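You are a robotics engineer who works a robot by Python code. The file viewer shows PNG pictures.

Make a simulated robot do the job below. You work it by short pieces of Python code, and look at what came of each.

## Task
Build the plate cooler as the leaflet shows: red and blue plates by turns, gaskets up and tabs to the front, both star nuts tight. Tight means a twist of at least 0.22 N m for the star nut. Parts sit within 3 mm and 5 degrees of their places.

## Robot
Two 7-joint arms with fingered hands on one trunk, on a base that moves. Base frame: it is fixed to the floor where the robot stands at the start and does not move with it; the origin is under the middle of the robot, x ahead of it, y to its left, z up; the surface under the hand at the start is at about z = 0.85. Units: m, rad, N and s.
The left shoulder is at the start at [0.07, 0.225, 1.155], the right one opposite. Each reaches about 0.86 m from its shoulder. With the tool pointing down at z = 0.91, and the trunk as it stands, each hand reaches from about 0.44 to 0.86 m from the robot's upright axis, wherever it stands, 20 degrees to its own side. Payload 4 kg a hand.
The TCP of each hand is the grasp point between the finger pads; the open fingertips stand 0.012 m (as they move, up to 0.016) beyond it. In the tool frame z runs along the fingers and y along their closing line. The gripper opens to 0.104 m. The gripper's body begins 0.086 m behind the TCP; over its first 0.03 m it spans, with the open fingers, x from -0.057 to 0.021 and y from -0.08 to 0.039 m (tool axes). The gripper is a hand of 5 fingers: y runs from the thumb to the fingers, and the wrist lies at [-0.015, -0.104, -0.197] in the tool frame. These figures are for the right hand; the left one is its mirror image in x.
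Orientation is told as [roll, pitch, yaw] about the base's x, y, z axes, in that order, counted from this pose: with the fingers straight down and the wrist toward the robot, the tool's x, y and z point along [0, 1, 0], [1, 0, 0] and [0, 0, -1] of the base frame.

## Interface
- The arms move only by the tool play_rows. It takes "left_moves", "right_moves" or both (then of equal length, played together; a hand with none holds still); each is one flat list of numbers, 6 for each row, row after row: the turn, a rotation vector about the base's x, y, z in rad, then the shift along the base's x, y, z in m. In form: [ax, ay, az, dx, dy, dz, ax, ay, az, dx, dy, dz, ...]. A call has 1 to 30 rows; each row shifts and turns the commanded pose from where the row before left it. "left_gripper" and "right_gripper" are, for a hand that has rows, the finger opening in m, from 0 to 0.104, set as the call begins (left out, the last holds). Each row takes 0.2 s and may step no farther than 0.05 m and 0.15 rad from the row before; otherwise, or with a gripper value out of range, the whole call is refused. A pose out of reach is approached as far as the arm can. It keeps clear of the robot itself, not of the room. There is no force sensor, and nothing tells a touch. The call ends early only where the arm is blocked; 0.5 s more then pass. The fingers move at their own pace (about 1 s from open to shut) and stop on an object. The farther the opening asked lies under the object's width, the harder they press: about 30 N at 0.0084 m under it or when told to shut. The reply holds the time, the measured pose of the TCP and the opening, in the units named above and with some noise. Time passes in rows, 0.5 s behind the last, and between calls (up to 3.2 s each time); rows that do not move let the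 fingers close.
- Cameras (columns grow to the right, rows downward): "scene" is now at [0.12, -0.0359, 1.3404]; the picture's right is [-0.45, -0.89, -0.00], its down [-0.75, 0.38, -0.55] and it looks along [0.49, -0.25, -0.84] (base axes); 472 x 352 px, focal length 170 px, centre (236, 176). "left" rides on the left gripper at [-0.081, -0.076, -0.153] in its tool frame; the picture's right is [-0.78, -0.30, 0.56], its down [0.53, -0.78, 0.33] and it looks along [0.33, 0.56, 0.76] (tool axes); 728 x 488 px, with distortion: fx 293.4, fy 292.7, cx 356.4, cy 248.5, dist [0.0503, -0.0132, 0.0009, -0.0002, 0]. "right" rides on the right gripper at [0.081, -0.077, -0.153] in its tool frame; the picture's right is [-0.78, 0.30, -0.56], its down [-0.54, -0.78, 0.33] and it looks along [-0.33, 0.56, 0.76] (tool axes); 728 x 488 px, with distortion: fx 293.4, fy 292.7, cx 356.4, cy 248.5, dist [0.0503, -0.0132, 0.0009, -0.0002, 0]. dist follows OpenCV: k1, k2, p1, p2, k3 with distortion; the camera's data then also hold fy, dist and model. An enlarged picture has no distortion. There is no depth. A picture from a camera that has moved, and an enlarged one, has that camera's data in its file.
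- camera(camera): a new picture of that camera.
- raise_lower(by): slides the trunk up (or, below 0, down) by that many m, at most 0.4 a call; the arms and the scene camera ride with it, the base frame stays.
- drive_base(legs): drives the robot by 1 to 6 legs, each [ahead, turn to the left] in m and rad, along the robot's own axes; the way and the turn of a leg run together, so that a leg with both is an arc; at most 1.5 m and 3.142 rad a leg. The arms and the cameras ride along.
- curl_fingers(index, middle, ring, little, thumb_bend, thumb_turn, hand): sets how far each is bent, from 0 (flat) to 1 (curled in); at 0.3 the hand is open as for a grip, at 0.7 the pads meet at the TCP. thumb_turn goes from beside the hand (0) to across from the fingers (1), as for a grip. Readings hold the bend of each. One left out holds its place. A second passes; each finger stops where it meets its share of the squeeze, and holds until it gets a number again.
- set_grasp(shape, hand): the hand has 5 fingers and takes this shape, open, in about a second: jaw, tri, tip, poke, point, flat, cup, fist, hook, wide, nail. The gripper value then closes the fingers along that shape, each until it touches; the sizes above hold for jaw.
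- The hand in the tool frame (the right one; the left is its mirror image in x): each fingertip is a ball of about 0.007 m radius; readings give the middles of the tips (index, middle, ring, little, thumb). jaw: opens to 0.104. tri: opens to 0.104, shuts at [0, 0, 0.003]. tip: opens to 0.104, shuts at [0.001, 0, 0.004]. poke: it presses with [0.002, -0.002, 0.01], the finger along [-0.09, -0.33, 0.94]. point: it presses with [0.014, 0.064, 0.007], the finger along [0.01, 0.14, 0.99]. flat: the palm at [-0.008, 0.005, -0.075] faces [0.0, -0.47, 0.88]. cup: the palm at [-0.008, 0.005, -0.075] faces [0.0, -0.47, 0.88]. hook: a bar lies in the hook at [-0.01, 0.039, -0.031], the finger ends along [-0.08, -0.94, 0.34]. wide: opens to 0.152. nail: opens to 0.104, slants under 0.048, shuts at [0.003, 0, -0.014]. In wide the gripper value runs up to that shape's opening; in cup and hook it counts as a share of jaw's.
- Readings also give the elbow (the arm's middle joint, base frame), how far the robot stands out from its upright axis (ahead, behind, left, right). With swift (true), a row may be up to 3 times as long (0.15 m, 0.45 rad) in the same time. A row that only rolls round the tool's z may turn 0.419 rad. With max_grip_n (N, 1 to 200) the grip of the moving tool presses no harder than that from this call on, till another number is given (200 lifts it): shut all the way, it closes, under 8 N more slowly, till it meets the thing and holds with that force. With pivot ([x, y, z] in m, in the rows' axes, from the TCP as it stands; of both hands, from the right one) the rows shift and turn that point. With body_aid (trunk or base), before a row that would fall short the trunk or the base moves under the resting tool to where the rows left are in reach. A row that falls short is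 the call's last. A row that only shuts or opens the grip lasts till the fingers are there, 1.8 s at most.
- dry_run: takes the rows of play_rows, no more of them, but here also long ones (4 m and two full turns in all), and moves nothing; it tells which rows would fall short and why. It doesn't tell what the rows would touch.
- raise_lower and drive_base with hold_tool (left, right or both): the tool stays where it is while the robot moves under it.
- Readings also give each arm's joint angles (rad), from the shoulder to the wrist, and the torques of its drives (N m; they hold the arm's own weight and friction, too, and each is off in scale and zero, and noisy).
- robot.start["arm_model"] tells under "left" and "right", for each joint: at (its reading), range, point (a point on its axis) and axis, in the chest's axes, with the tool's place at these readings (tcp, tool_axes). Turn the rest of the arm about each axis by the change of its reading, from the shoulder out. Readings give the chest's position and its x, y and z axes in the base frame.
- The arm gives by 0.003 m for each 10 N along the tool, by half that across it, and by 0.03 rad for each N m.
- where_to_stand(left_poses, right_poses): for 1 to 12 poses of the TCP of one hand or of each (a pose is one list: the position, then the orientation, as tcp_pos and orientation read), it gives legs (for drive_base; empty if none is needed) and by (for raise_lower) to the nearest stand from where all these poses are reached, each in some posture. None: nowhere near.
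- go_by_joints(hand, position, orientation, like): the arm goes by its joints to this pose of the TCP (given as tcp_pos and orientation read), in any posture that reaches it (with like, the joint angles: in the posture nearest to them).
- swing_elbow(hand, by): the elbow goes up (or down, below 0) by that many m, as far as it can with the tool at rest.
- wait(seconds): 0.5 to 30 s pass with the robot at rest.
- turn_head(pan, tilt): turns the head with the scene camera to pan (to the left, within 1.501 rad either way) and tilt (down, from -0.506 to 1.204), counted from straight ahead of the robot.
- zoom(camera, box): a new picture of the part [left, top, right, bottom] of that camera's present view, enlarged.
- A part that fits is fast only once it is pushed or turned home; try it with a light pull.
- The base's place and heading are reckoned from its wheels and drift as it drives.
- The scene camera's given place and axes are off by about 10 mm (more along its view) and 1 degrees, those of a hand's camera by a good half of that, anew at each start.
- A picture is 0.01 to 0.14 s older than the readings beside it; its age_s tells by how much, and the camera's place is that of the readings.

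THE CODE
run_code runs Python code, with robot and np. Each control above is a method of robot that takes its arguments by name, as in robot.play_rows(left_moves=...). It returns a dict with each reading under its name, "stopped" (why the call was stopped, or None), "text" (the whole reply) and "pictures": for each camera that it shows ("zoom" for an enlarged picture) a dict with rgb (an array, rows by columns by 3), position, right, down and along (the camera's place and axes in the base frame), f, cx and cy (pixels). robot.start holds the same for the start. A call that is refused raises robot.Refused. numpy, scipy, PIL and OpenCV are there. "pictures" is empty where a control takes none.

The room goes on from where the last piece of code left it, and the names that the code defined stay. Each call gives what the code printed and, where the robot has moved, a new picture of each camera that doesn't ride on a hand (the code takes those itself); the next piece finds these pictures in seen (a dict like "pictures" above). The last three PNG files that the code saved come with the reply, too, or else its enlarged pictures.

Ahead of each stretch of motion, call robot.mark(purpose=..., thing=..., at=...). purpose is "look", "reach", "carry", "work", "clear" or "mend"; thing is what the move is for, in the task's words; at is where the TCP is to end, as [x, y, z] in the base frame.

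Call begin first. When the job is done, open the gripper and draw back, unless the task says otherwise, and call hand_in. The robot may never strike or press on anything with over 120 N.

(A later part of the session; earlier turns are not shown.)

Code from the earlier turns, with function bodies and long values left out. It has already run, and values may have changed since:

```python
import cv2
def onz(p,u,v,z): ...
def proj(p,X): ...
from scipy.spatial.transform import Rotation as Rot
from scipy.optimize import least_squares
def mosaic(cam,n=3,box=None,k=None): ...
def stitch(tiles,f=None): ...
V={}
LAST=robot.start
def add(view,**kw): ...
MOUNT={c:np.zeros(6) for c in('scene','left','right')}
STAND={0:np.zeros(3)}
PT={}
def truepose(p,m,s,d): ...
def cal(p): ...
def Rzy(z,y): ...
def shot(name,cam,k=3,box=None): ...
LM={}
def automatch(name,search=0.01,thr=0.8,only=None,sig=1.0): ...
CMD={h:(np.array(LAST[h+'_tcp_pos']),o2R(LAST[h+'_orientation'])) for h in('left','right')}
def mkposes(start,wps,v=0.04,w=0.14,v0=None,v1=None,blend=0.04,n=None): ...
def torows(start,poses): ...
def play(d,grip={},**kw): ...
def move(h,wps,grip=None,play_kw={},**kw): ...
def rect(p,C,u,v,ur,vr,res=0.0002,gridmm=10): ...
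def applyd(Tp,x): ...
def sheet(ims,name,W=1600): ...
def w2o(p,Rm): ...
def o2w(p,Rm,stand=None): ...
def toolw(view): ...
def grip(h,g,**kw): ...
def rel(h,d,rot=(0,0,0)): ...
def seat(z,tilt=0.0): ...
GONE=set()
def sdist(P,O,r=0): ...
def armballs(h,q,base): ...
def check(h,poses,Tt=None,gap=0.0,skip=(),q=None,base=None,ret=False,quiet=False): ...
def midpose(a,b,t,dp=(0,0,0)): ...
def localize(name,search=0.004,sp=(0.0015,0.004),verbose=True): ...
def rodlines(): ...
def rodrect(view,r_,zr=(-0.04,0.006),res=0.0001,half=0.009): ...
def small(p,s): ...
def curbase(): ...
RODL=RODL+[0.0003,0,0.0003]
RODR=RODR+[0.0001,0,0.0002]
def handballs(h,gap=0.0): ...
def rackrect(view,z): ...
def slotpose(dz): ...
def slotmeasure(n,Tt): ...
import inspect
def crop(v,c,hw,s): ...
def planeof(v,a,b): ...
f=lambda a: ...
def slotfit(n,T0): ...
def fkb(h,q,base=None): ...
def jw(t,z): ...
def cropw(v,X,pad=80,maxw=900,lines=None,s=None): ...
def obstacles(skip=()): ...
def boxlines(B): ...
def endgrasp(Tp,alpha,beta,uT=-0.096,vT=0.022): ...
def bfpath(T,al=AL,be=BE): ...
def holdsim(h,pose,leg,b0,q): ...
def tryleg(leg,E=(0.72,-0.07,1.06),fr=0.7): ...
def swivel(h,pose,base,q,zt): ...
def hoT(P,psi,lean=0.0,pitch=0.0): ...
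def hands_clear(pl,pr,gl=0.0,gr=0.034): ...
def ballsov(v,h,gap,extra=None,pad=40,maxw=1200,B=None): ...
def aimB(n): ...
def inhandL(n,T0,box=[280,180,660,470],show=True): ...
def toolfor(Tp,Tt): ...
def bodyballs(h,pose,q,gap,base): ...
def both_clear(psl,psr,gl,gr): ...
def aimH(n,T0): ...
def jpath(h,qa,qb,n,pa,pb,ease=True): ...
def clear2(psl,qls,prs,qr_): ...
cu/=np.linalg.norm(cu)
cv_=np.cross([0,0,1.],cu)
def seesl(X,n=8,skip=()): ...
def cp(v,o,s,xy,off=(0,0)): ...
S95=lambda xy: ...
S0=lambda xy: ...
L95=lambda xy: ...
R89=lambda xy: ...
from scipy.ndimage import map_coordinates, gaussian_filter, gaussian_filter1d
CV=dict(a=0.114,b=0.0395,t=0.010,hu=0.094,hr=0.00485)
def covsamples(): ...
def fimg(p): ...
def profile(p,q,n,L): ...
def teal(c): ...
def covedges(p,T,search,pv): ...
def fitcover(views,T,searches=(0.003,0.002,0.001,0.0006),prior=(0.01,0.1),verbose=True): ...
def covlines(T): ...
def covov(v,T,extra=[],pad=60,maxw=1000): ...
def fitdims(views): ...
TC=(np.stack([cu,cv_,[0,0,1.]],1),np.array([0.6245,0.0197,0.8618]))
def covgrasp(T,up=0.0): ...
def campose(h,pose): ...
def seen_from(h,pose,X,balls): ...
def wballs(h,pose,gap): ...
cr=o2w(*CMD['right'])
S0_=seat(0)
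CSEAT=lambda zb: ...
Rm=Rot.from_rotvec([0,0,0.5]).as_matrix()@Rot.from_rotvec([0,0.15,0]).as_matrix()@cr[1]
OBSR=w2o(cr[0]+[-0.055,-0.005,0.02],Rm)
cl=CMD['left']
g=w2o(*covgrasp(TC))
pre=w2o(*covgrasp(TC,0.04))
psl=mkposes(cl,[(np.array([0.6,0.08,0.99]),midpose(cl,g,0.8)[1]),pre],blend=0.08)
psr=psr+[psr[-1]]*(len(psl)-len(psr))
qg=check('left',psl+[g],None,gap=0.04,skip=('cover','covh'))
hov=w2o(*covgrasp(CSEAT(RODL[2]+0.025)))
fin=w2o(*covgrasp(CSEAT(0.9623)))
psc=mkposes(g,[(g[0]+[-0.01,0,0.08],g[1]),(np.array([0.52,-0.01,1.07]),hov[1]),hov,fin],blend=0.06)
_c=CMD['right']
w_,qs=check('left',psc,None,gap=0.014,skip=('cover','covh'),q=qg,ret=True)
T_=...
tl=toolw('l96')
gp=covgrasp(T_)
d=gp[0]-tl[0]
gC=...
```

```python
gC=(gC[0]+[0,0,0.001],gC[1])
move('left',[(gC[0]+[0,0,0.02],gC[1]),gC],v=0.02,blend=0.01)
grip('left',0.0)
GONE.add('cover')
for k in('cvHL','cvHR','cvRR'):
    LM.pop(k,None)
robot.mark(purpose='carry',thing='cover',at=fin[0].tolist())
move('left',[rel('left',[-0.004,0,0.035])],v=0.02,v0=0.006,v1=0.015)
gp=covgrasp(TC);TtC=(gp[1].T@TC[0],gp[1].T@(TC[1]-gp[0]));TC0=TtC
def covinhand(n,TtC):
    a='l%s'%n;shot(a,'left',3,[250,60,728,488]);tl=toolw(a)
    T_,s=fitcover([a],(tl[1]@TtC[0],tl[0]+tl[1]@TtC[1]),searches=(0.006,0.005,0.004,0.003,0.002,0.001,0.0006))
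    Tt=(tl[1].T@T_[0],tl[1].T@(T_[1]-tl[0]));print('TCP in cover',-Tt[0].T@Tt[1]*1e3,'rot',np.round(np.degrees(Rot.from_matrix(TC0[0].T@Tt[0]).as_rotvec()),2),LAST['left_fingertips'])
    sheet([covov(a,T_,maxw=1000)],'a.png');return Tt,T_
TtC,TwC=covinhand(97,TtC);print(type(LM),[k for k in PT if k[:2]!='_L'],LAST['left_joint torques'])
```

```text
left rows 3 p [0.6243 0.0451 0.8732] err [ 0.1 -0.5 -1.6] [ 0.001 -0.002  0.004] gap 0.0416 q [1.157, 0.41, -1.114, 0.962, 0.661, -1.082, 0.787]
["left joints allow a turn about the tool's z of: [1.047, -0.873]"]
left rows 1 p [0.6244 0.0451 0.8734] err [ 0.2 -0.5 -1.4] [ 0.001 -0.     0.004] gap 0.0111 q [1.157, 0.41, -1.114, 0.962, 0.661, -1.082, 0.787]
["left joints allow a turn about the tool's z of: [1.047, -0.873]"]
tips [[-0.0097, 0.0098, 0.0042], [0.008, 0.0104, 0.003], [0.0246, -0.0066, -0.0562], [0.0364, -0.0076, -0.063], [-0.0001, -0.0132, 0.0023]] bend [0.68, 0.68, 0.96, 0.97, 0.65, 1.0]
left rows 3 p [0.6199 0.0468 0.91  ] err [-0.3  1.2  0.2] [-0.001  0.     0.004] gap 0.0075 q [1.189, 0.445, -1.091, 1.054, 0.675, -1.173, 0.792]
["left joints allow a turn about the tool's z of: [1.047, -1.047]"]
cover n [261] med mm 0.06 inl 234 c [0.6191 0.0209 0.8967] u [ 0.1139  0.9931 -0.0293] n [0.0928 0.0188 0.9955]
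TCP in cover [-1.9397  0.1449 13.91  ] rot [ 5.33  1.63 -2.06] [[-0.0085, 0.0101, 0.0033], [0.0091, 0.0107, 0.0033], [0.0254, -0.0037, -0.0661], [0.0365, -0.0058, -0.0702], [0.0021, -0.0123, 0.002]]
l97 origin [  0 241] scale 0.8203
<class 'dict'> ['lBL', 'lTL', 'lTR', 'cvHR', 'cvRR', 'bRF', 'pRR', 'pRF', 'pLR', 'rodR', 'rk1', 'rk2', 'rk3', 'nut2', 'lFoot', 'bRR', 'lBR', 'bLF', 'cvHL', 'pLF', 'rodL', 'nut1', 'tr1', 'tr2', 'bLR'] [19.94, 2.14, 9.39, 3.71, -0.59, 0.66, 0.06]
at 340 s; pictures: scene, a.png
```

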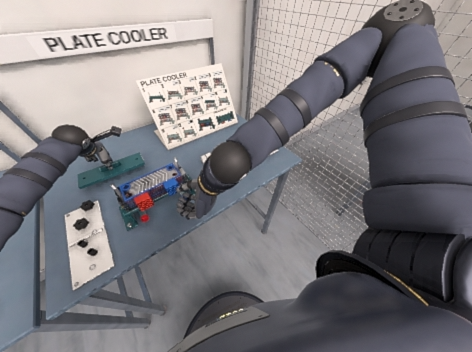

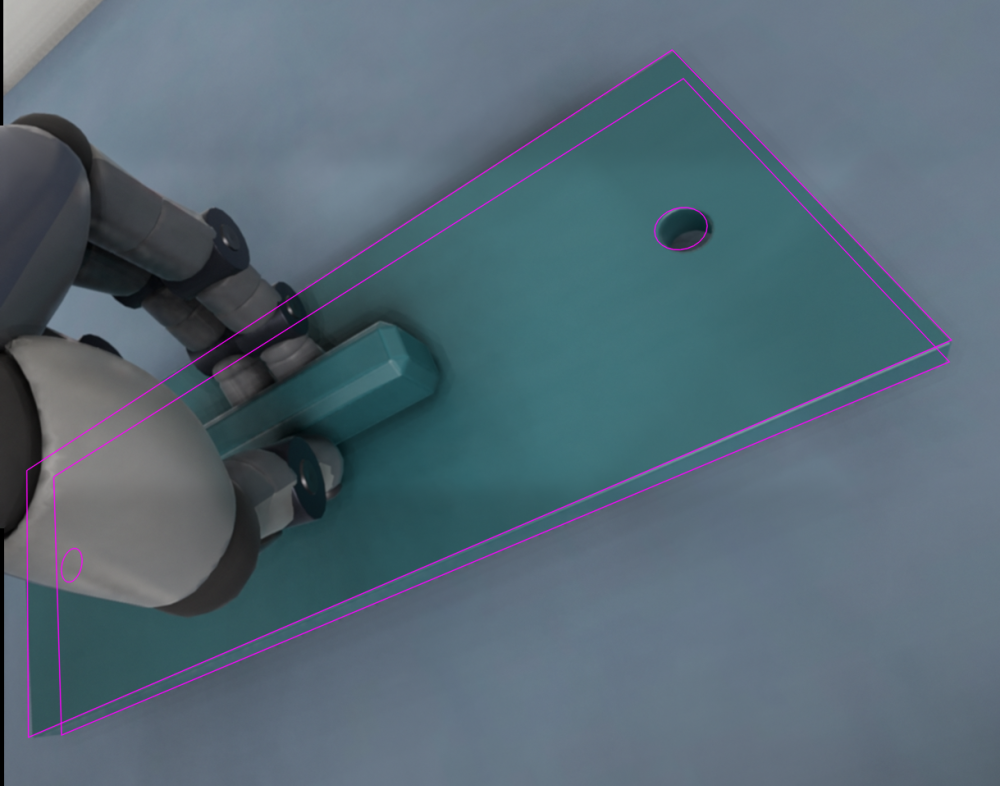

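```python
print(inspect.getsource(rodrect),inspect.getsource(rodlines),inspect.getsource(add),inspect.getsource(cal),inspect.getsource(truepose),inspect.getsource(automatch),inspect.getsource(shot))
shot('r97','right',6,[80,170,330,450]);V['r97']['d']=V['r96']['d'].copy()
sheet([rodrect('r97',RODR),rodrect('r97',RODL)],'a.png')
```

```text
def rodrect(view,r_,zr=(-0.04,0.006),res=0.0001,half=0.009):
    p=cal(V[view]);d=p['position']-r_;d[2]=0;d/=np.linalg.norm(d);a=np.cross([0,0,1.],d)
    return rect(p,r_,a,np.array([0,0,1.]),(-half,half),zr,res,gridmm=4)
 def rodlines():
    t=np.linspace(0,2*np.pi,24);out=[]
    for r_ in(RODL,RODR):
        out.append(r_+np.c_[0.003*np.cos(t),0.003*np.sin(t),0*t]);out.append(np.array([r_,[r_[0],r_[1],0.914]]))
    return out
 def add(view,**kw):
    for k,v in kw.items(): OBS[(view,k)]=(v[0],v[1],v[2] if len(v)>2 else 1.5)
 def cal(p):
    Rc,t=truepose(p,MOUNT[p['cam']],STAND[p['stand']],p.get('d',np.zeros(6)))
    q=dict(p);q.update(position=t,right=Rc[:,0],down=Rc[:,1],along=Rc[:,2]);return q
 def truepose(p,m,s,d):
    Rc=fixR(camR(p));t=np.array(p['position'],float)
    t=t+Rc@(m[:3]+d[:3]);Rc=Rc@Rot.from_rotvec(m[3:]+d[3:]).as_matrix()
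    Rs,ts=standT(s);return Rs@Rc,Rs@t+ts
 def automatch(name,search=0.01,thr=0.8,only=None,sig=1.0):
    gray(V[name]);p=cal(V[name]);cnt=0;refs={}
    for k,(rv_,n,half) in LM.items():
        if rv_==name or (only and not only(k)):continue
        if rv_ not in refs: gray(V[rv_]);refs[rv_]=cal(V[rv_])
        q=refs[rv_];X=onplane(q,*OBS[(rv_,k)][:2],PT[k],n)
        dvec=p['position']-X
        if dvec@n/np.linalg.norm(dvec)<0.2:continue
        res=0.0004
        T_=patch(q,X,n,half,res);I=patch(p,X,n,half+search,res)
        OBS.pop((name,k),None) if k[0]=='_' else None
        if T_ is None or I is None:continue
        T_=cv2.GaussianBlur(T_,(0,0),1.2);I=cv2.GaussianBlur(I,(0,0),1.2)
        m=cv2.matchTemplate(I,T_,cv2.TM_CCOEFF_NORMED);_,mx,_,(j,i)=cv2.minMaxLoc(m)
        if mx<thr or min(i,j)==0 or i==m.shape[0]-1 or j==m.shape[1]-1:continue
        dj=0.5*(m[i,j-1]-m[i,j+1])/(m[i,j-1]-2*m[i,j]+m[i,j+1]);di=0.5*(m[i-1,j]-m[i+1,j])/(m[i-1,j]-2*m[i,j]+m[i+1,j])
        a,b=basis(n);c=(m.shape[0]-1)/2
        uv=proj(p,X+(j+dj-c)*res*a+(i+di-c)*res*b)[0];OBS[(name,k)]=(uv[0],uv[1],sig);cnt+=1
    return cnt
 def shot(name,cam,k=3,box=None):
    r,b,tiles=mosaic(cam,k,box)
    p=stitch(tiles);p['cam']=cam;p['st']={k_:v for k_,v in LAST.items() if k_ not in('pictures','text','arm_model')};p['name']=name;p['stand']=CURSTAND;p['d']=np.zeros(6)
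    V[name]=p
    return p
at 340 s; pictures: a.png
```

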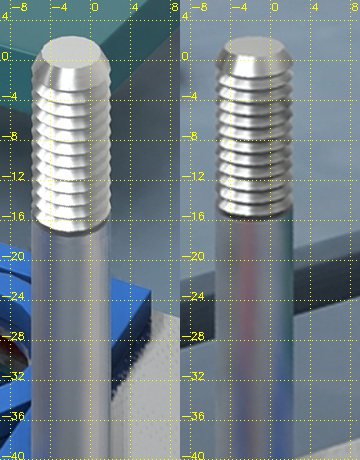

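```python
for n_ in('r96','r97'):print(np.round(V[n_]['position'],4),np.round(V[n_]['along'],4),np.round(V[n_]['right'],4),V[n_]['f'])
def rodedges(view,r_,zr,half=0.009,res=0.00005):
    """lateral offset (m) and width of the rod's outline between heights zr (relative to the tip)"""
    p=cal(V[view]);d=p['position']-r_;d[2]=0;d/=np.linalg.norm(d);a=np.cross([0,0,1.],d)
    im=rect(p,r_,a,np.array([0,0,1.]),(-half,half),zr,res,gridmm=0).astype(np.float32)
    G=np.linalg.norm(gaussian_filter1d(im,3,axis=1,order=1),axis=2);g=np.sqrt(G).mean(0);x=np.arange(len(g))*res-half;best_=None
    for w in np.arange(0.0076,0.0084,res):
        k=int(round(w/res));s=g[:-k]*g[k:];j=s.argmax()
        if best_ is None or s[j]>best_[0]:best_=(s[j],x[j]+w/2,w)
    return best_[1],best_[2],a
for n_ in('r96','r97'):
    for r_ in(RODR,RODL):print(n_,[np.round(np.array(rodedges(n_,r_,zr)[:2])*1e3,2).tolist() for zr in((-0.014,-0.004),(-0.028,-0.018),(-0.04,-0.03))])
def fixlike(name,ref):
    for k in('position','right','down','along','d','stand'):V[name][k]=copy.copy(V[ref][k])
import copy
shot('r97b','right',6,[80,170,330,450]);fixlike('r97b','r96')
for r_ in(RODR,RODL):print('r97b',[np.round(np.array(rodedges('r97b',r_,zr)[:2])*1e3,2).tolist() for zr in((-0.014,-0.004),(-0.028,-0.018),(-0.04,-0.03))])
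sheet([cv2.resize(rodrect(n_,r_),None,fx=1.6,fy=1.6) for n_ in('r96','r97b') for r_ in(RODR,RODL)],'a.png')
```

```text
[ 0.1941 -0.2322  1.1319] [ 0.2417  0.5852 -0.774 ] [-0.9244  0.3816 -0.0001] 886.1
[ 0.1947 -0.2315  1.1324] [ 0.2397  0.5861 -0.774 ] [-0.9246  0.3809  0.0022] 1764.3000000000002
r96 [[-0.4, 7.8], [-0.4, 8.0], [-0.38, 8.05]]
r96 [[0.25, 7.6], [-0.05, 7.9], [0.05, 7.7]]
r97 [[-1.92, 7.85], [-1.97, 7.95], [-1.95, 8.0]]
r97 [[-1.7, 7.6], [-1.62, 7.85], [-1.62, 7.85]]
r97b [[-1.17, 7.85], [-1.15, 8.0], [-1.13, 8.05]]
r97b [[-1.25, 7.6], [-1.12, 7.85], [-1.12, 7.85]]
at 340 s; pictures: a.png
```

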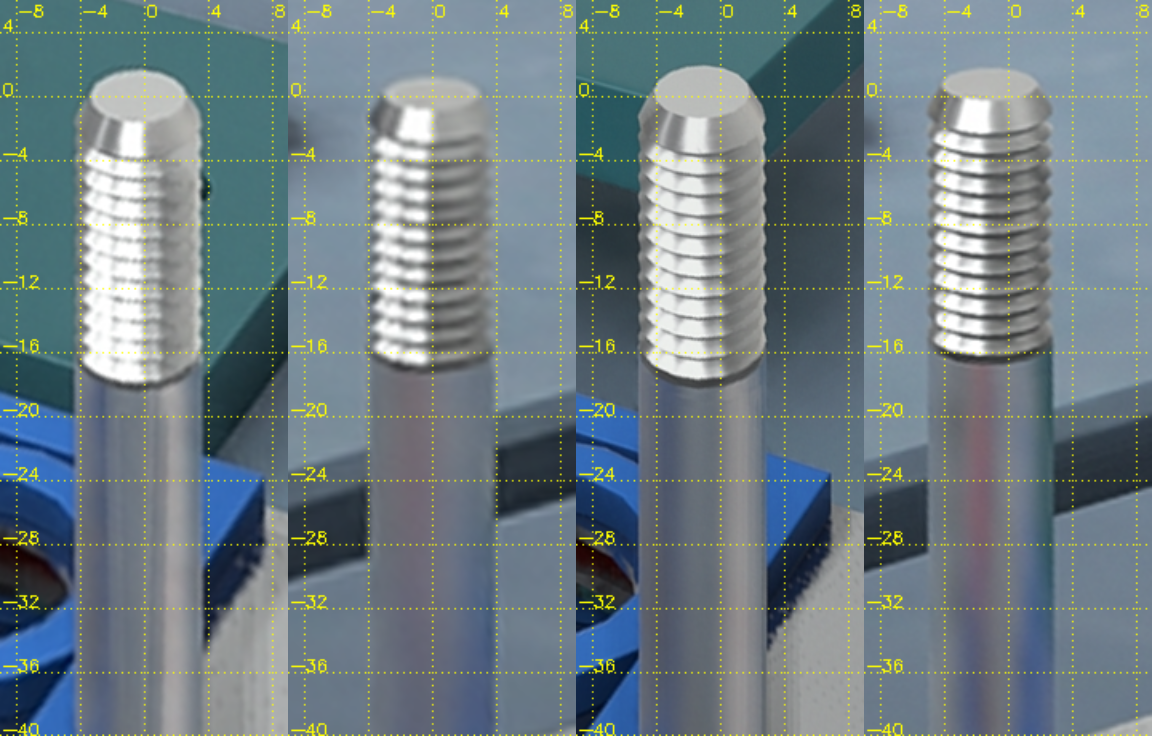

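```python
OBOX=[70,110,400,460]
shot('rref','right',6,OBOX)
def posefit(name,X,uv,sig=1.0,sp=(0.0015,0.004)):
    p=V[name];X=np.array(X);uv=np.array(uv)
    def res(d):
        Rc,t=truepose(p,MOUNT[p['cam']],STAND[p['stand']],d);C=(X-t)@Rc
        return np.concatenate([((C[:,:2]/C[:,2:]*p['f']+[p['cx'],p['cy']]-uv)/sig).ravel(),d[:3]/sp[0],d[3:]/sp[1]])
    def rho(z):
        r=np.array([np.log1p(z),1/(1+z),-1/(1+z)**2]);r[0,-6:]=z[-6:];r[1,-6:]=1;r[2,-6:]=0;return r
    o=least_squares(res,p['d'],loss='soft_l1',x_scale=1e-3);o=least_squares(res,o.x,loss=rho,x_scale=1e-3);p['d']=o.x
    return np.linalg.norm(o.fun[:-6].reshape(-1,2),axis=1)*sig
def rodobs(name,r_,z,dz=0.005):
    off,w,a=rodedges(name,r_,(z-dz,z+dz));X=r_+[0,0,z];return X,proj(cal(V[name]),X+a*off)[0],off
for it in range(2):
    o_=[rodobs('rref',r_,z) for r_ in(RODR,RODL) for z in(-0.009,-0.033)]
    print(np.round([o[2]*1e3 for o in o_],2),posefit('rref',[o[0] for o in o_],[o[1] for o in o_],0.5))
sheet([cv2.resize(rodrect('rref',r_,zr=(-0.02,0.006),res=0.00004),None,fx=1,fy=1) for r_ in(RODR,RODL)],'a.png')
sheet([small(V['rref'],0.6)],'b.png')
```

```text
[-1.1  -1.1  -0.85 -0.77] [0.0922 0.1258 0.189  0.278 ]
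[ 0.   -0.    0.    0.05] [0.0632 0.0646 0.1054 0.1546]
at 340 s; pictures: a.png, b.png
```

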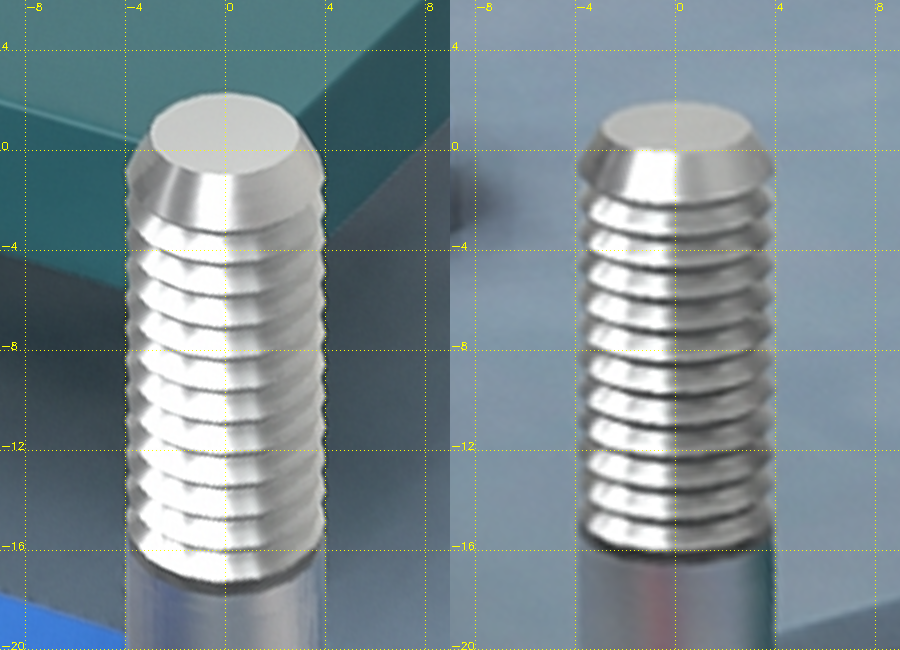

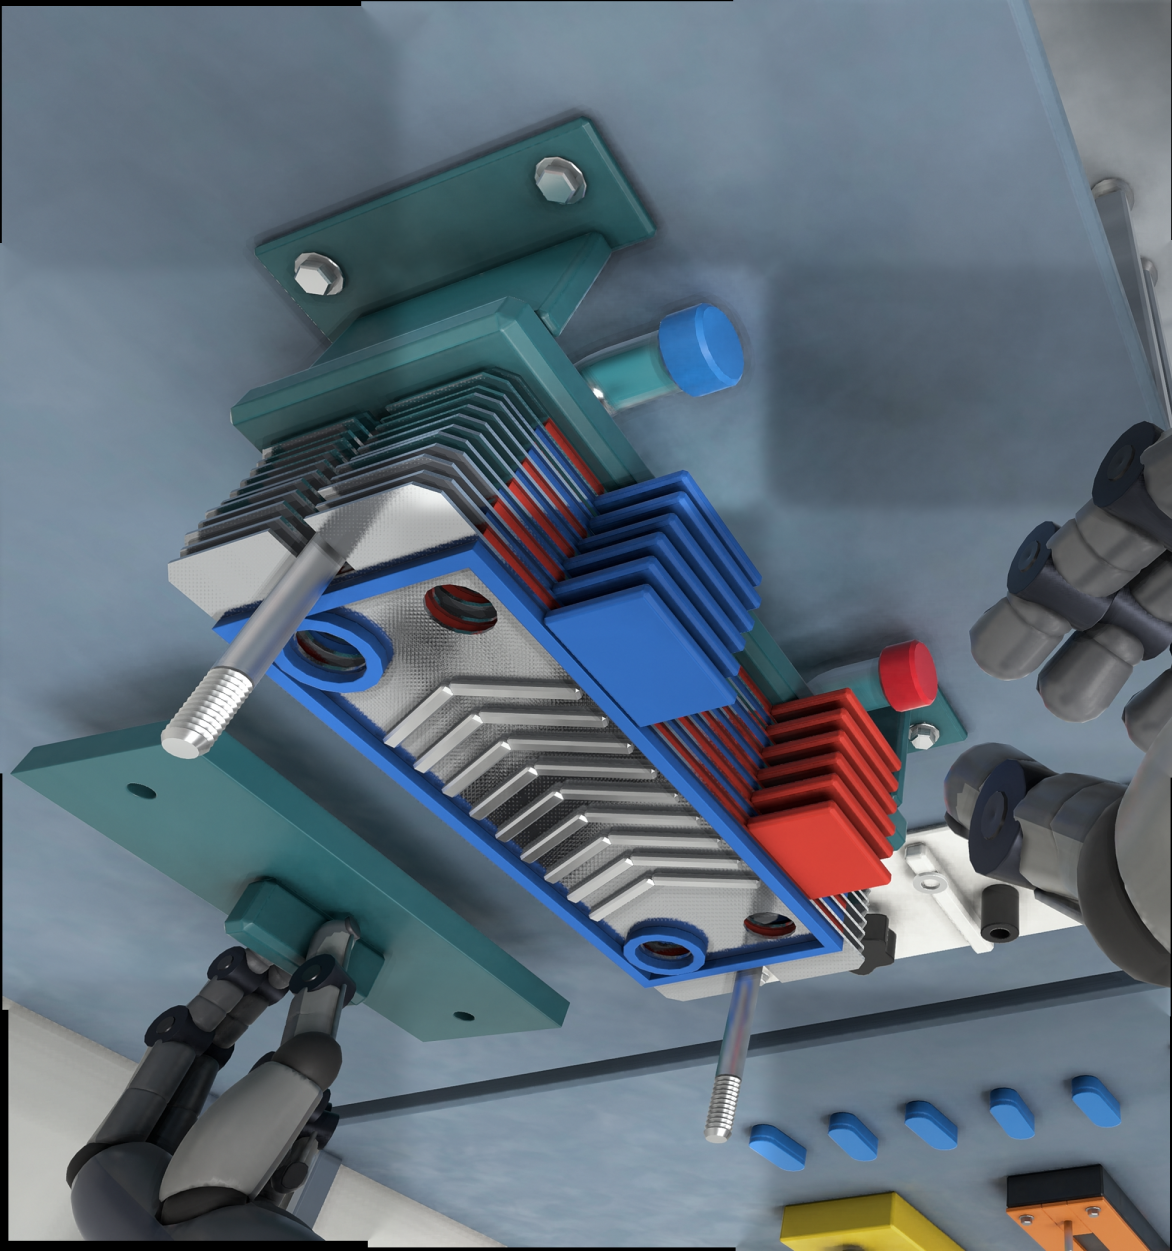

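```python
p=cal(V['rref']);X=[];U=[]
for r_,dz in((RODR,0.00065),(RODL,0.001)):
    X+=[r_,r_+[0,0,-0.033]];U+=[proj(p,r_+[0,0,dz])[0],proj(p,r_+[0,0,-0.033+dz])[0]]
print(posefit('rref',X,U,0.5),V['rref']['d']*1e3);p=cal(V['rref'])
for k in('bRF','bRR','bLF'):print(k,PT[k],proj(p,PT[k])[0]*0.6)
FE=[((560,181),0.858),((318,273),0.858),((585,120),0.854),((256,248),0.854),((654,231),0.854),((705,345),0.88),((510,305),0.912),((233,415),0.912),((684,475),0.92),((645,590),0.961),((735,705),0.961),((850,692),0.917),((828,803),0.957),((888,878),0.957),((910,675),0.88),((922,735),0.858),
    ((415,487),0.959),((172,570),0.959),((777,1147),0.856),((852,1136),0.856),((930,1125),0.856),((1012,1113),0.856),((1096,1100),0.856),((893,1200),0.87),((1100,1170),0.87)]
FEAT=[(np.array(uv)/0.6,onz(p,uv[0]/0.6,uv[1]/0.6,z),40) for uv,z in FE]
for r_ in(RODR,RODL):
    for z in(-0.001,-0.015):FEAT.append((proj(p,r_+[0,0,z])[0],r_+[0,0,z],22 if r_ is RODR else 16))
def obsloc(name,ref='rref',rods=((RODR,-0.03),(RODL,-0.03)),verbose=True):
    q=V[name];r=V[ref];s=q['f']/r['f'];g0=cv2.cvtColor(r['rgb'],cv2.COLOR_RGB2GRAY);g1=cv2.cvtColor(q['rgb'],cv2.COLOR_RGB2GRAY)
    if abs(s-1)>0.01:g1=cv2.resize(g1,None,fx=1/s,fy=1/s,interpolation=cv2.INTER_CUBIC)
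    fixlike(name,ref);X=[];U=[]
    for uv,Xw,hf in FEAT:
        i0=np.round(uv).astype(int);c=(proj(cal(q),Xw)[0]+0.5)/s-0.5;i1=np.round(c).astype(int);S=30
        if min(i1-hf-S)<0 or i1[0]+hf+S>=g1.shape[1] or i1[1]+hf+S>=g1.shape[0] or min(i0-hf)<0:continue
        T_=cv2.GaussianBlur(g0[i0[1]-hf:i0[1]+hf+1,i0[0]-hf:i0[0]+hf+1],(0,0),1.2);I=cv2.GaussianBlur(g1[i1[1]-hf-S:i1[1]+hf+S+1,i1[0]-hf-S:i1[0]+hf+S+1],(0,0),1.2)
        m=cv2.matchTemplate(I,T_,cv2.TM_CCOEFF_NORMED);_,mx,_,(j,i)=cv2.minMaxLoc(m)
        if mx<0.88 or min(i,j)==0 or max(i,j)==2*S:continue
        dj=0.5*(m[i,j-1]-m[i,j+1])/(m[i,j-1]-2*m[i,j]+m[i,j+1]);di=0.5*(m[i-1,j]-m[i+1,j])/(m[i-1,j]-2*m[i,j]+m[i+1,j])
        X.append(Xw);U.append((i1+[j+dj-S,i+di-S]+(uv-i0)+0.5)*s-0.5)
    e=posefit(name,X,U,0.4*s)
    if verbose:print(name,'features',len(X),'med px %.2f'%np.median(e),'d',np.round((q['d']-r['d'])*1e3,1),'rods',[round(rodedges(name,r_,(z-0.004,z+0.004))[0]*1e3,2) for r_,z in rods])
obsloc('r96');obsloc('r97')
cl=CMD['left'];hov=w2o(*toolfor(CSEAT(RODL[2]+0.02),TtC))
ps=mkposes(cl,[(cl[0]+[-0.02,0,0.07],midpose(cl,hov,0.4)[1]),(np.array([0.52,-0.01,1.065]),hov[1]),(hov[0]+[0.02,0,0.012],hov[1]),hov],blend=0.06,v=0.035)
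CVP=np.array([[x,y,z] for x in np.linspace(-.115,.115,13) for y in(-.04,0,.04) for z in(0,-.0115)])
O=obstacles()
print([round(min(sdist((CVP@TtC[0].T+TtC[1])@o2w(*p_)[1].T+o2w(*p_)[0],O).values())*1e3) for p_ in ps])
check('left',ps,None,gap=0.012);print(robot.dry_run(left_moves=torows(cl,ps).ravel().tolist())['text'].split('\n')[0])
```

```text
[0.1505 0.1496 0.0647 0.0381] [-0.7835 -0.7645 -0.3105  1.2134  0.6555  0.123 ]
bRF [ 0.3459 -0.1882  0.856 ] [558.4982 182.6082]
bRR [ 0.4256 -0.1936  0.8569] [315.0856 276.9571]
bLF [0.3614 0.0569 0.8568] [923.6498 738.2177]
r96 features 29 med px 0.17 d [ 1.3  0.3 -0.5 -0.1 -1.  -1. ] rods [np.float64(-0.0), np.float64(0.1)]
r97 features 17 med px 0.47 d [ 0.4 -0.3 -1.  -1.6  1.5 -1. ] rods [np.float64(-0.32), np.float64(-0.8)]
[48, 67, 86, 97, 88, 86, 70, 46, 31, 29, 26, 18]
rows 12 near: []
  ik err max 0.0000 margin 0.29 q end [ 1.7   0.46 -1.58  1.9   0.96 -1.69  1.65]
every row is in reach
at 340 s; pictures: scene
```

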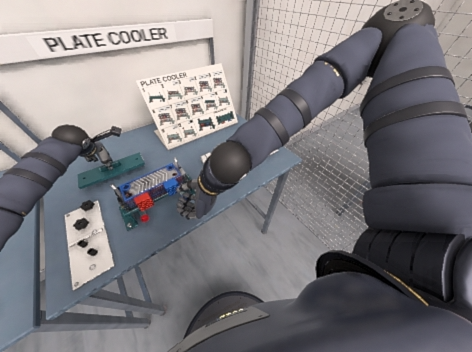

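```python
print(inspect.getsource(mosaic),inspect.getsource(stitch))
r,b,tiles=mosaic('right',6,[80,170,330,450])
for t in tiles:print(np.round(t['position'],5),np.round(t['along'],5),np.round(t['right'],5),t['f'],t['cx'],t['cy'],t['rgb'].shape,t.get('age_s'))
print({k:v for k,v in b.items() if k!='rgb'})
```

```text
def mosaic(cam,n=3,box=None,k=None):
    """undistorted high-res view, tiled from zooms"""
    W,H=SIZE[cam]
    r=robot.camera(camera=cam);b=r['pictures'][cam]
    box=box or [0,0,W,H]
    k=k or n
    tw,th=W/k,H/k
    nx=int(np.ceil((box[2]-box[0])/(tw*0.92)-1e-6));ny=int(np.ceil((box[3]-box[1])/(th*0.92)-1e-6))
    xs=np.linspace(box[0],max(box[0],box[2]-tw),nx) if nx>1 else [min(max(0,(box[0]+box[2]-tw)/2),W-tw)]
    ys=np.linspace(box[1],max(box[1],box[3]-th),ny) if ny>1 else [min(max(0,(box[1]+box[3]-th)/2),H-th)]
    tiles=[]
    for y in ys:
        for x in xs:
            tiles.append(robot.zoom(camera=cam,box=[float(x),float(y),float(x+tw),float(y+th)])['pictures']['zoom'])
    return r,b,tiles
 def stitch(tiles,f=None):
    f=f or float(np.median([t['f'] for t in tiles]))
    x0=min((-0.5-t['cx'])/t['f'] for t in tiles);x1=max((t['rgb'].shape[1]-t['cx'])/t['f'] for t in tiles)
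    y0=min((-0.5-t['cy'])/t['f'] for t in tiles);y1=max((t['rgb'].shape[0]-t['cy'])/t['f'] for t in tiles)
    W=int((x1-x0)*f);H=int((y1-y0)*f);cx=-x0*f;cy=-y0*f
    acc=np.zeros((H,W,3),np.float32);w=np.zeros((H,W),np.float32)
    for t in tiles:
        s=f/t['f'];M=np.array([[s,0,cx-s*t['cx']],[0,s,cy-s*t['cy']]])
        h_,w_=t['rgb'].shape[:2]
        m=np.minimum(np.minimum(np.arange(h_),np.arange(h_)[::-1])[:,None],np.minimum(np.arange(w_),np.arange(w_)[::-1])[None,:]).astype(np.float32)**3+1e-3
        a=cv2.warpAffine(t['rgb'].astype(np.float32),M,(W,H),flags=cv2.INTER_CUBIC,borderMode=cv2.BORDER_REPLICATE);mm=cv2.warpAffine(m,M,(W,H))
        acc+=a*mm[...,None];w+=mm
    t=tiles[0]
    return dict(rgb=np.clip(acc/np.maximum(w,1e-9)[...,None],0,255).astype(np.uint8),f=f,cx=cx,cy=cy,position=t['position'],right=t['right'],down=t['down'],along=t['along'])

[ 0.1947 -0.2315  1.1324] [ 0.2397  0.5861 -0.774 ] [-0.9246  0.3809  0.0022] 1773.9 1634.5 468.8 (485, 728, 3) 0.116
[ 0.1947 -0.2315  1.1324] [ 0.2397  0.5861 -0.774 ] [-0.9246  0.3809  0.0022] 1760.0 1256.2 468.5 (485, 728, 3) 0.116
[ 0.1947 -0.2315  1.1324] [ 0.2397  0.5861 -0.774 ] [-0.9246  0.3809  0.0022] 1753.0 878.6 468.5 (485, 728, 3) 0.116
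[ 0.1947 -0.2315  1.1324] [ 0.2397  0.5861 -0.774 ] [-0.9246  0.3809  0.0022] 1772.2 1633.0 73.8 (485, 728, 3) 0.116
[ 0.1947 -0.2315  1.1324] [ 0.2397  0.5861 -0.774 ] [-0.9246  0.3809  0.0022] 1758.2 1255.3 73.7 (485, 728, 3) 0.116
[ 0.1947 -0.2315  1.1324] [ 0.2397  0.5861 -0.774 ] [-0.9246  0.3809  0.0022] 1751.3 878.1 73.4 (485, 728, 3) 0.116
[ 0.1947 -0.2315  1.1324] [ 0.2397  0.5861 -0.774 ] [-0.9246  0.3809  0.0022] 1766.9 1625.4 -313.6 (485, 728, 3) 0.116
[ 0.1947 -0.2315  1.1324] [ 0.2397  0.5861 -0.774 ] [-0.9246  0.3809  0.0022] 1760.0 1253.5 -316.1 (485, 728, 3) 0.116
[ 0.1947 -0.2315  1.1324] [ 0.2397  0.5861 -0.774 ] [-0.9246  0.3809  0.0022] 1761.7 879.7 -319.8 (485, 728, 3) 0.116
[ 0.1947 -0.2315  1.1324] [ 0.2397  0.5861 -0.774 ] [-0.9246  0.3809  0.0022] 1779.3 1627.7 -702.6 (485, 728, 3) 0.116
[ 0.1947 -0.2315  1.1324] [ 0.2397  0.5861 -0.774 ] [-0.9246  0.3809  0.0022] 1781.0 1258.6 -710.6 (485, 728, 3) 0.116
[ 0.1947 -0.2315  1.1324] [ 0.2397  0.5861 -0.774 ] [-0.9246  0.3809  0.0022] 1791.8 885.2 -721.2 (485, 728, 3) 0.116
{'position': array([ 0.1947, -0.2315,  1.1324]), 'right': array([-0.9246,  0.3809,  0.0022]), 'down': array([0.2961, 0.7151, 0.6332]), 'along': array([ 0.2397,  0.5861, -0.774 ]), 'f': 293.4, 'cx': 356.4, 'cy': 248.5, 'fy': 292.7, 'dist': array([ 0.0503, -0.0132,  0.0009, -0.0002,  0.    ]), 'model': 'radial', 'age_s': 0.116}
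at 340 s; pictures: 2430_zoom.png, 2431_zoom.png, 2432_zoom.png
```

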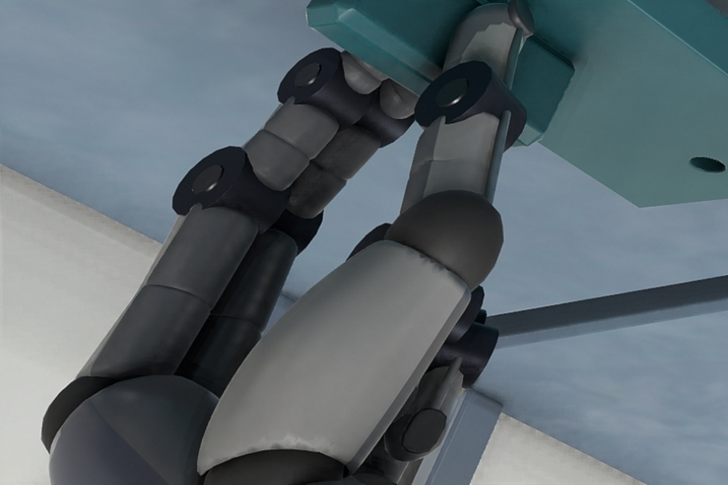

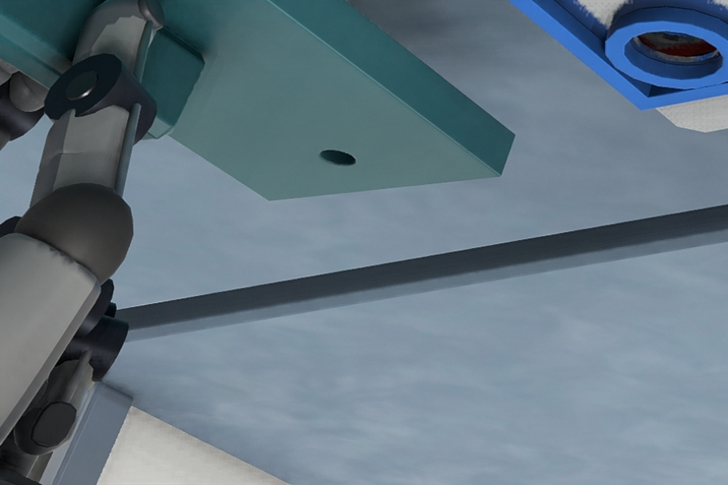

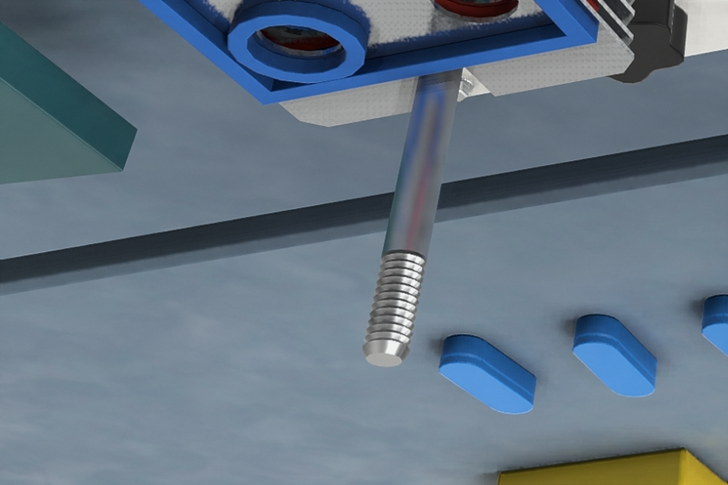

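```python
def obsloc(name,ref=None,rods=((RODR,-0.03),(RODL,-0.03)),verbose=True):
    ref=ref or OREF;q=V[name];r=V[ref];s=q['f']/r['f'];g0=cv2.cvtColor(r['rgb'],cv2.COLOR_RGB2GRAY);g1=cv2.cvtColor(q['rgb'],cv2.COLOR_RGB2GRAY)
    g1=cv2.resize(g1,None,fx=1/s,fy=1/s,interpolation=cv2.INTER_CUBIC)
    fixlike(name,ref);X=[];U=[]
    for uv,Xw,hf in FEAT:
        i0=np.round(uv).astype(int);c=(proj(cal(q),Xw)[0]+0.5)/s-0.5;i1=np.round(c).astype(int);S=30
        if min(i1-hf-S)<0 or i1[0]+hf+S>=g1.shape[1] or i1[1]+hf+S>=g1.shape[0] or min(i0-hf)<0:continue
        T_=cv2.GaussianBlur(g0[i0[1]-hf:i0[1]+hf+1,i0[0]-hf:i0[0]+hf+1],(0,0),1.2);I=cv2.GaussianBlur(g1[i1[1]-hf-S:i1[1]+hf+S+1,i1[0]-hf-S:i1[0]+hf+S+1],(0,0),1.2)
        m=cv2.matchTemplate(I,T_,cv2.TM_CCOEFF_NORMED);_,mx,_,(j,i)=cv2.minMaxLoc(m)
        if mx<0.88 or min(i,j)==0 or max(i,j)==2*S:continue
        dj=0.5*(m[i,j-1]-m[i,j+1])/(m[i,j-1]-2*m[i,j]+m[i,j+1]);di=0.5*(m[i-1,j]-m[i+1,j])/(m[i-1,j]-2*m[i,j]+m[i+1,j])
        X.append(Xw);U.append((i1+[j+dj-S,i+di-S]+(uv-i0)+0.5)*s-0.5)
    e=posefit(name,X,U,0.4*s)
    if verbose:print(name,'features',len(X),'med px %.2f'%np.median(e),'d',np.round((q['d']-r['d'])*1e3,1),'rods',[float(round(rodedges(name,r_,(z-0.004,z+0.004))[0]*1e3,2)) for r_,z in rods])
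OREF='rref';obsloc('r97')
play({'left':ps})
def holes(T):
    out=[]
    for nm,sg,r_ in(('L',1,RODL),('R',-1,RODR)):
        X=T[1]+T[0]@[sg*CV['hu'],0,-CV['t']];d=CSEAT(0)[0].T@(X-r_);out.append(d);print(nm,'du %.2f dv %.2f dz %.1f |'%tuple(d*1e3),end=' ')
    print('roll %.1f'%np.degrees(np.arcsin(T[0][2,1])));return out
def covmeasure(n,T0,searches=(0.006,0.004,0.003,0.002,0.001,0.0006)):
    a,b='l%s'%n,'r%s'%n
    shot(a,'left',3,[250,0,728,488]);localize(a);shot(b,'right',4,[30,110,400,488]);obsloc(b)
    tl=toolw(a);T0=T0 or (tl[1]@TtC[0],tl[0]+tl[1]@TtC[1])
    Ta,s=fitcover([a],T0,searches);holes(Ta)
    Tb_,s=fitcover([b],Ta,searches[2:]);holes(Tb_)
    T_,s=fitcover([a,b],Ta,searches[2:]);holes(T_)
    sheet([covov(a,T_,rodlines(),pad=300,maxw=950),covov(b,T_,rodlines(),maxw=950)],'a.png',1900);return T_
TwC=covmeasure(98,None)
```

```text
r97 features 17 med px 0.19 d [-0.   0.1 -0.   0.2  0.2  0. ] rods [-0.02, 0.13]
left rows 12 p [ 0.3949 -0.0528  1.0534] err [-1.5 -0.9  0.2] [-0.002  0.004 -0.002] gap 0.0063 q [1.424, 0.422, -1.257, 1.904, 0.75, -1.895, 1.466]
["left joints allow a turn about the tool's z of: [4.014, -1.745]"]
l98 marks 14 near [] med px 0.13 d [-0.2 -0.6  0.5  2.  -0.6 -2. ]
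r98 features 23 med px 0.15 d [ 0.4  0.1 -0.5 -0.3 -0.5 -0.5] rods [-0.0, 0.05]
cover n [229] med mm 0.06 inl 223 c [ 0.3926 -0.0687  1.0362] u [-0.0018  0.9971  0.0761] n [-0.0222 -0.0761  0.9969]
L du -0.32 dv 7.15 dz 24.0 | R du 0.49 dv -5.42 dz 9.5 | roll -1.3
cover n [245] med mm 0.03 inl 241 c [ 0.3949 -0.0686  1.0357] u [0.0135 0.9979 0.0639] n [-0.0288 -0.0635  0.9976]
L du -0.04 dv 3.40 dz 22.5 | R du 0.44 dv -6.31 dz 10.2 | roll -1.6
cover n [225, 248] med mm 0.17 inl 388 c [ 0.3925 -0.0686  1.0371] u [0.0001 0.9974 0.0723] n [-0.0241 -0.0723  0.9971]
L du -0.21 dv 7.11 dz 24.6 | R du 0.52 dv -5.10 dz 10.7 | roll -1.4
l98 origin [  0 191] scale 0.6695
r98 origin [  0 667] scale 0.7884
at 343 s; pictures: scene, a.png
```

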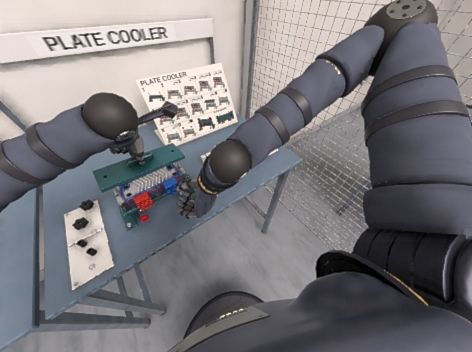

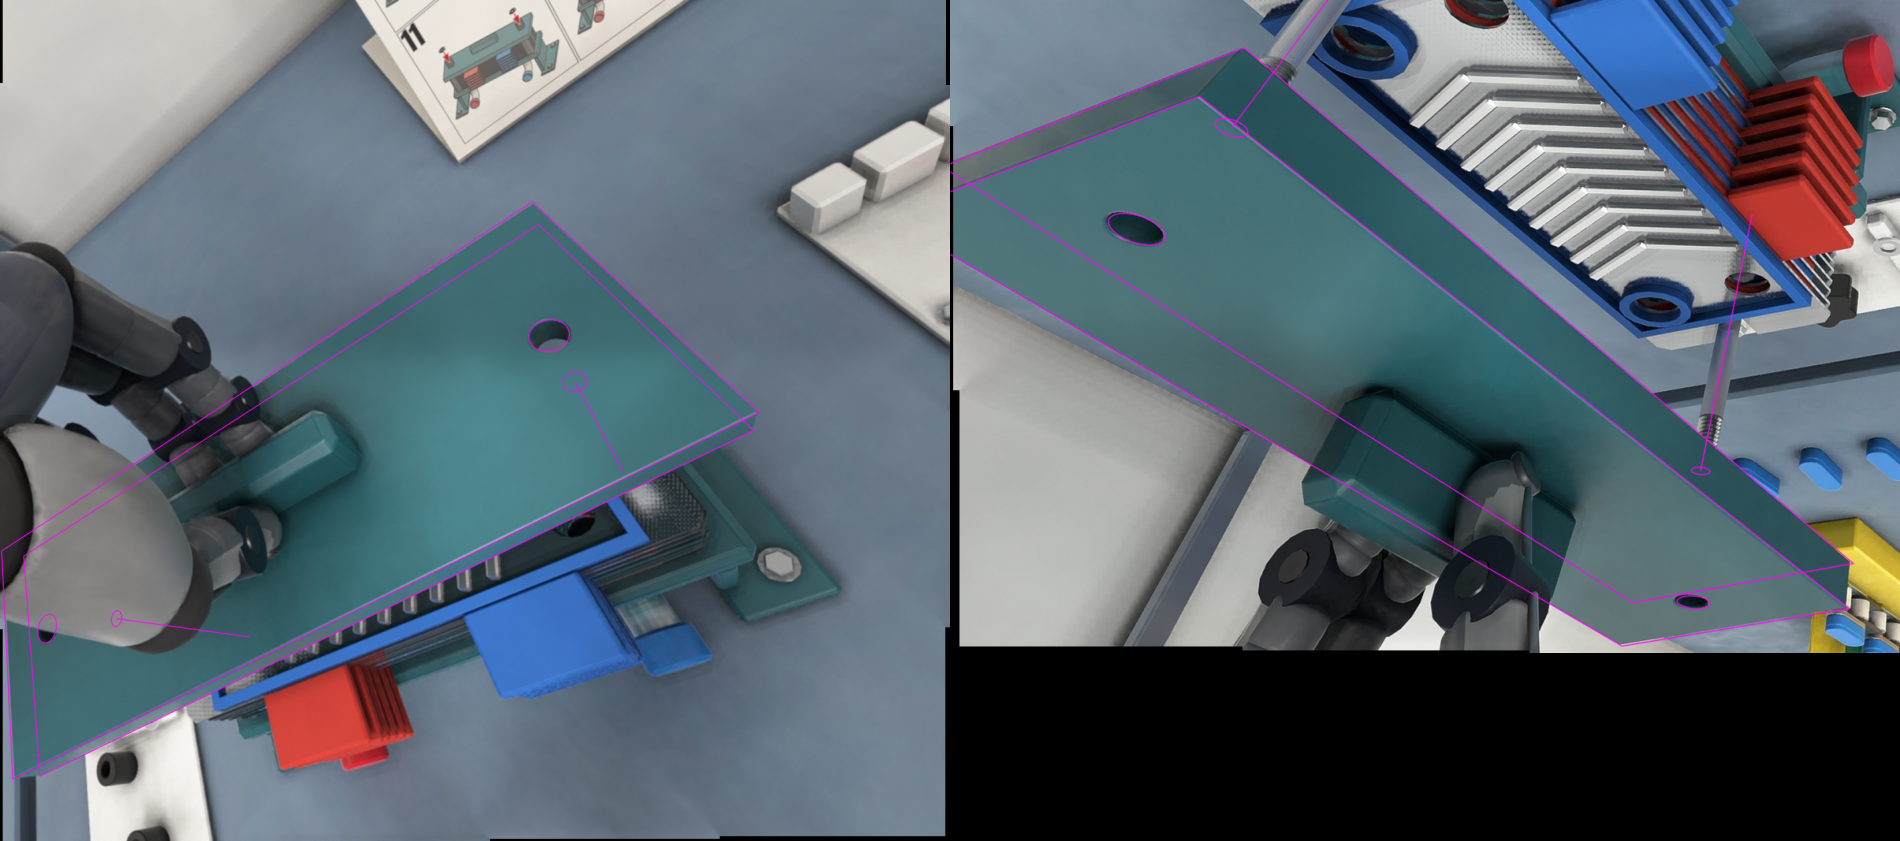

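```python
print(LAST['left_fingertips'],LAST['left_bend'])
def covbundle(views,Ts,dims=True,sp=(0.0008,0.002)):
    E=[covedges(cal(V[v]),T,0.0008,V[v]) for v,T in zip(views,Ts)];P,Tg,In,kind,N=covsamples();T=Ts[0]
    def res(x,parts=False):
        Pn=P.copy();e=kind<2;da,db,dt,dr,dh=x[6:11]
        Pn[e]+=N[e]*[da,db,0];Pn[kind==1,2]-=dt;Pn[kind==2]+=In[kind==2]*dr;Pn[kind==2,0]+=np.sign(P[kind==2,0])*dh;r=[];pr=[]
        Rm,t=applyd(T,x[:6])
        for j,(v,(i,q,n)) in enumerate(zip(views,E)):
            d=x[11+6*j:17+6*j];p=dict(V[v]);p['d']=V[v]['d']+d;p=cal(p);X=Pn[i]@Rm.T+t
            r.append(((proj(p,X)-q)*n).sum(1)*np.linalg.norm(X-p['position'],axis=1)/p['f']/0.0001);pr+=[d[:3]/sp[0],d[3:]/sp[1]]
        if parts:return r
        return np.concatenate(r+pr+[x[6:11]/(np.array([.0005,.0005,.001,.0003,.0002]) if dims else 1e-6)])
    npri=6*len(views)+5
    def rho(z):
        r=np.array([np.log1p(z),1/(1+z),-1/(1+z)**2])*0.25;r[0,-npri:]=z[-npri:];r[1,-npri:]=1;r[2,-npri:]=0;return r
    o=least_squares(res,np.zeros(11+6*len(views)),loss='soft_l1',x_scale=1e-3);o=least_squares(res,o.x,loss=rho,x_scale=1e-3)
    print('dims',np.round(o.x[6:11]*1e3,2),'cams',np.round(o.x[11:]*1e3,1),'med',[round(float(np.median(np.abs(r)))*0.1,3) for r in res(o.x,True)]);T=applyd(T,o.x[:6]);holes(T);return T,o.x
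Ta,_=fitcover(['l98'],TwC,(0.002,0.001,0.0006),verbose=False);Tb_,_=fitcover(['r98'],TwC,(0.003,0.002,0.001,0.0006),verbose=False)
covbundle(['l98'],[Ta]);covbundle(['r98'],[Tb_]);T_,x=covbundle(['l98','r98'],[Ta,Tb_]);covbundle(['l98','r98'],[Ta,Tb_],dims=False)
def edgeov(v,T,maxw=1400):
    p=cal(V[v]);i,q,n=covedges(p,T,0.0008,V[v]);im=p['rgb'].copy();kind=covsamples()[3]
    for ii,qq in zip(i,q):cv2.circle(im,(int(qq[0]),int(qq[1])),2,[(255,0,0),(255,255,0),(255,255,255)][int(kind[ii])],-1)
    a=np.maximum(q.min(0)-60,0).astype(int);b=(q.max(0)+60).astype(int);im=im[a[1]:b[1],a[0]:b[0]];s=maxw/max(im.shape[:2]);return cv2.resize(im,None,fx=s,fy=s)
sheet([edgeov('l98',Ta,1000),edgeov('r98',Tb_,1000)],'a.png',2000)
```

```text
[[-0.009, 0.01, 0.004], [0.0094, 0.0088, 0.0043], [0.0254, -0.0037, -0.0661], [0.0365, -0.0058, -0.0702], [0.0, -0.0132, 0.0016]] [0.67, 0.69, 1.0, 1.0, 0.65, 1.0]
dims [-0.01 -0.15  0.24  0.12  0.  ] cams [ 0.  0. -0.  0.  0.  0.] med [0.035]
L du -0.23 dv 7.23 dz 24.0 | R du 0.54 dv -5.25 dz 9.8 | roll -1.5
dims [-0.05  0.1  -0.27 -0.03  0.  ] cams [ 0.  0. -0. -0. -0. -0.] med [0.024]
L du -1.05 dv 6.13 dz 23.8 | R du -0.54 dv -3.94 dz 11.3 | roll -1.2
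dims [-0.03 -0.16 -0.24  0.08  0.03] cams [-0.1  0.3 -0.5  2.1  1.2  0.9 -0.5 -0.1  0.4 -0.2  2.2 -0.7] med [0.054, 0.017]
L du -0.44 dv 7.27 dz 24.2 | R du 0.25 dv -4.61 dz 10.6 | roll -1.4
dims [ 0. -0. -0.  0.  0.] cams [-0.6  0.3  0.5  4.2  0.7 -0.9 -0.1 -0.5 -0.6 -1.2  4.   0.9] med [0.069, 0.043]
L du 0.00 dv 5.99 dz 23.8 | R du 0.75 dv -6.18 dz 9.6 | roll -1.5
at 343 s; pictures: a.png
```

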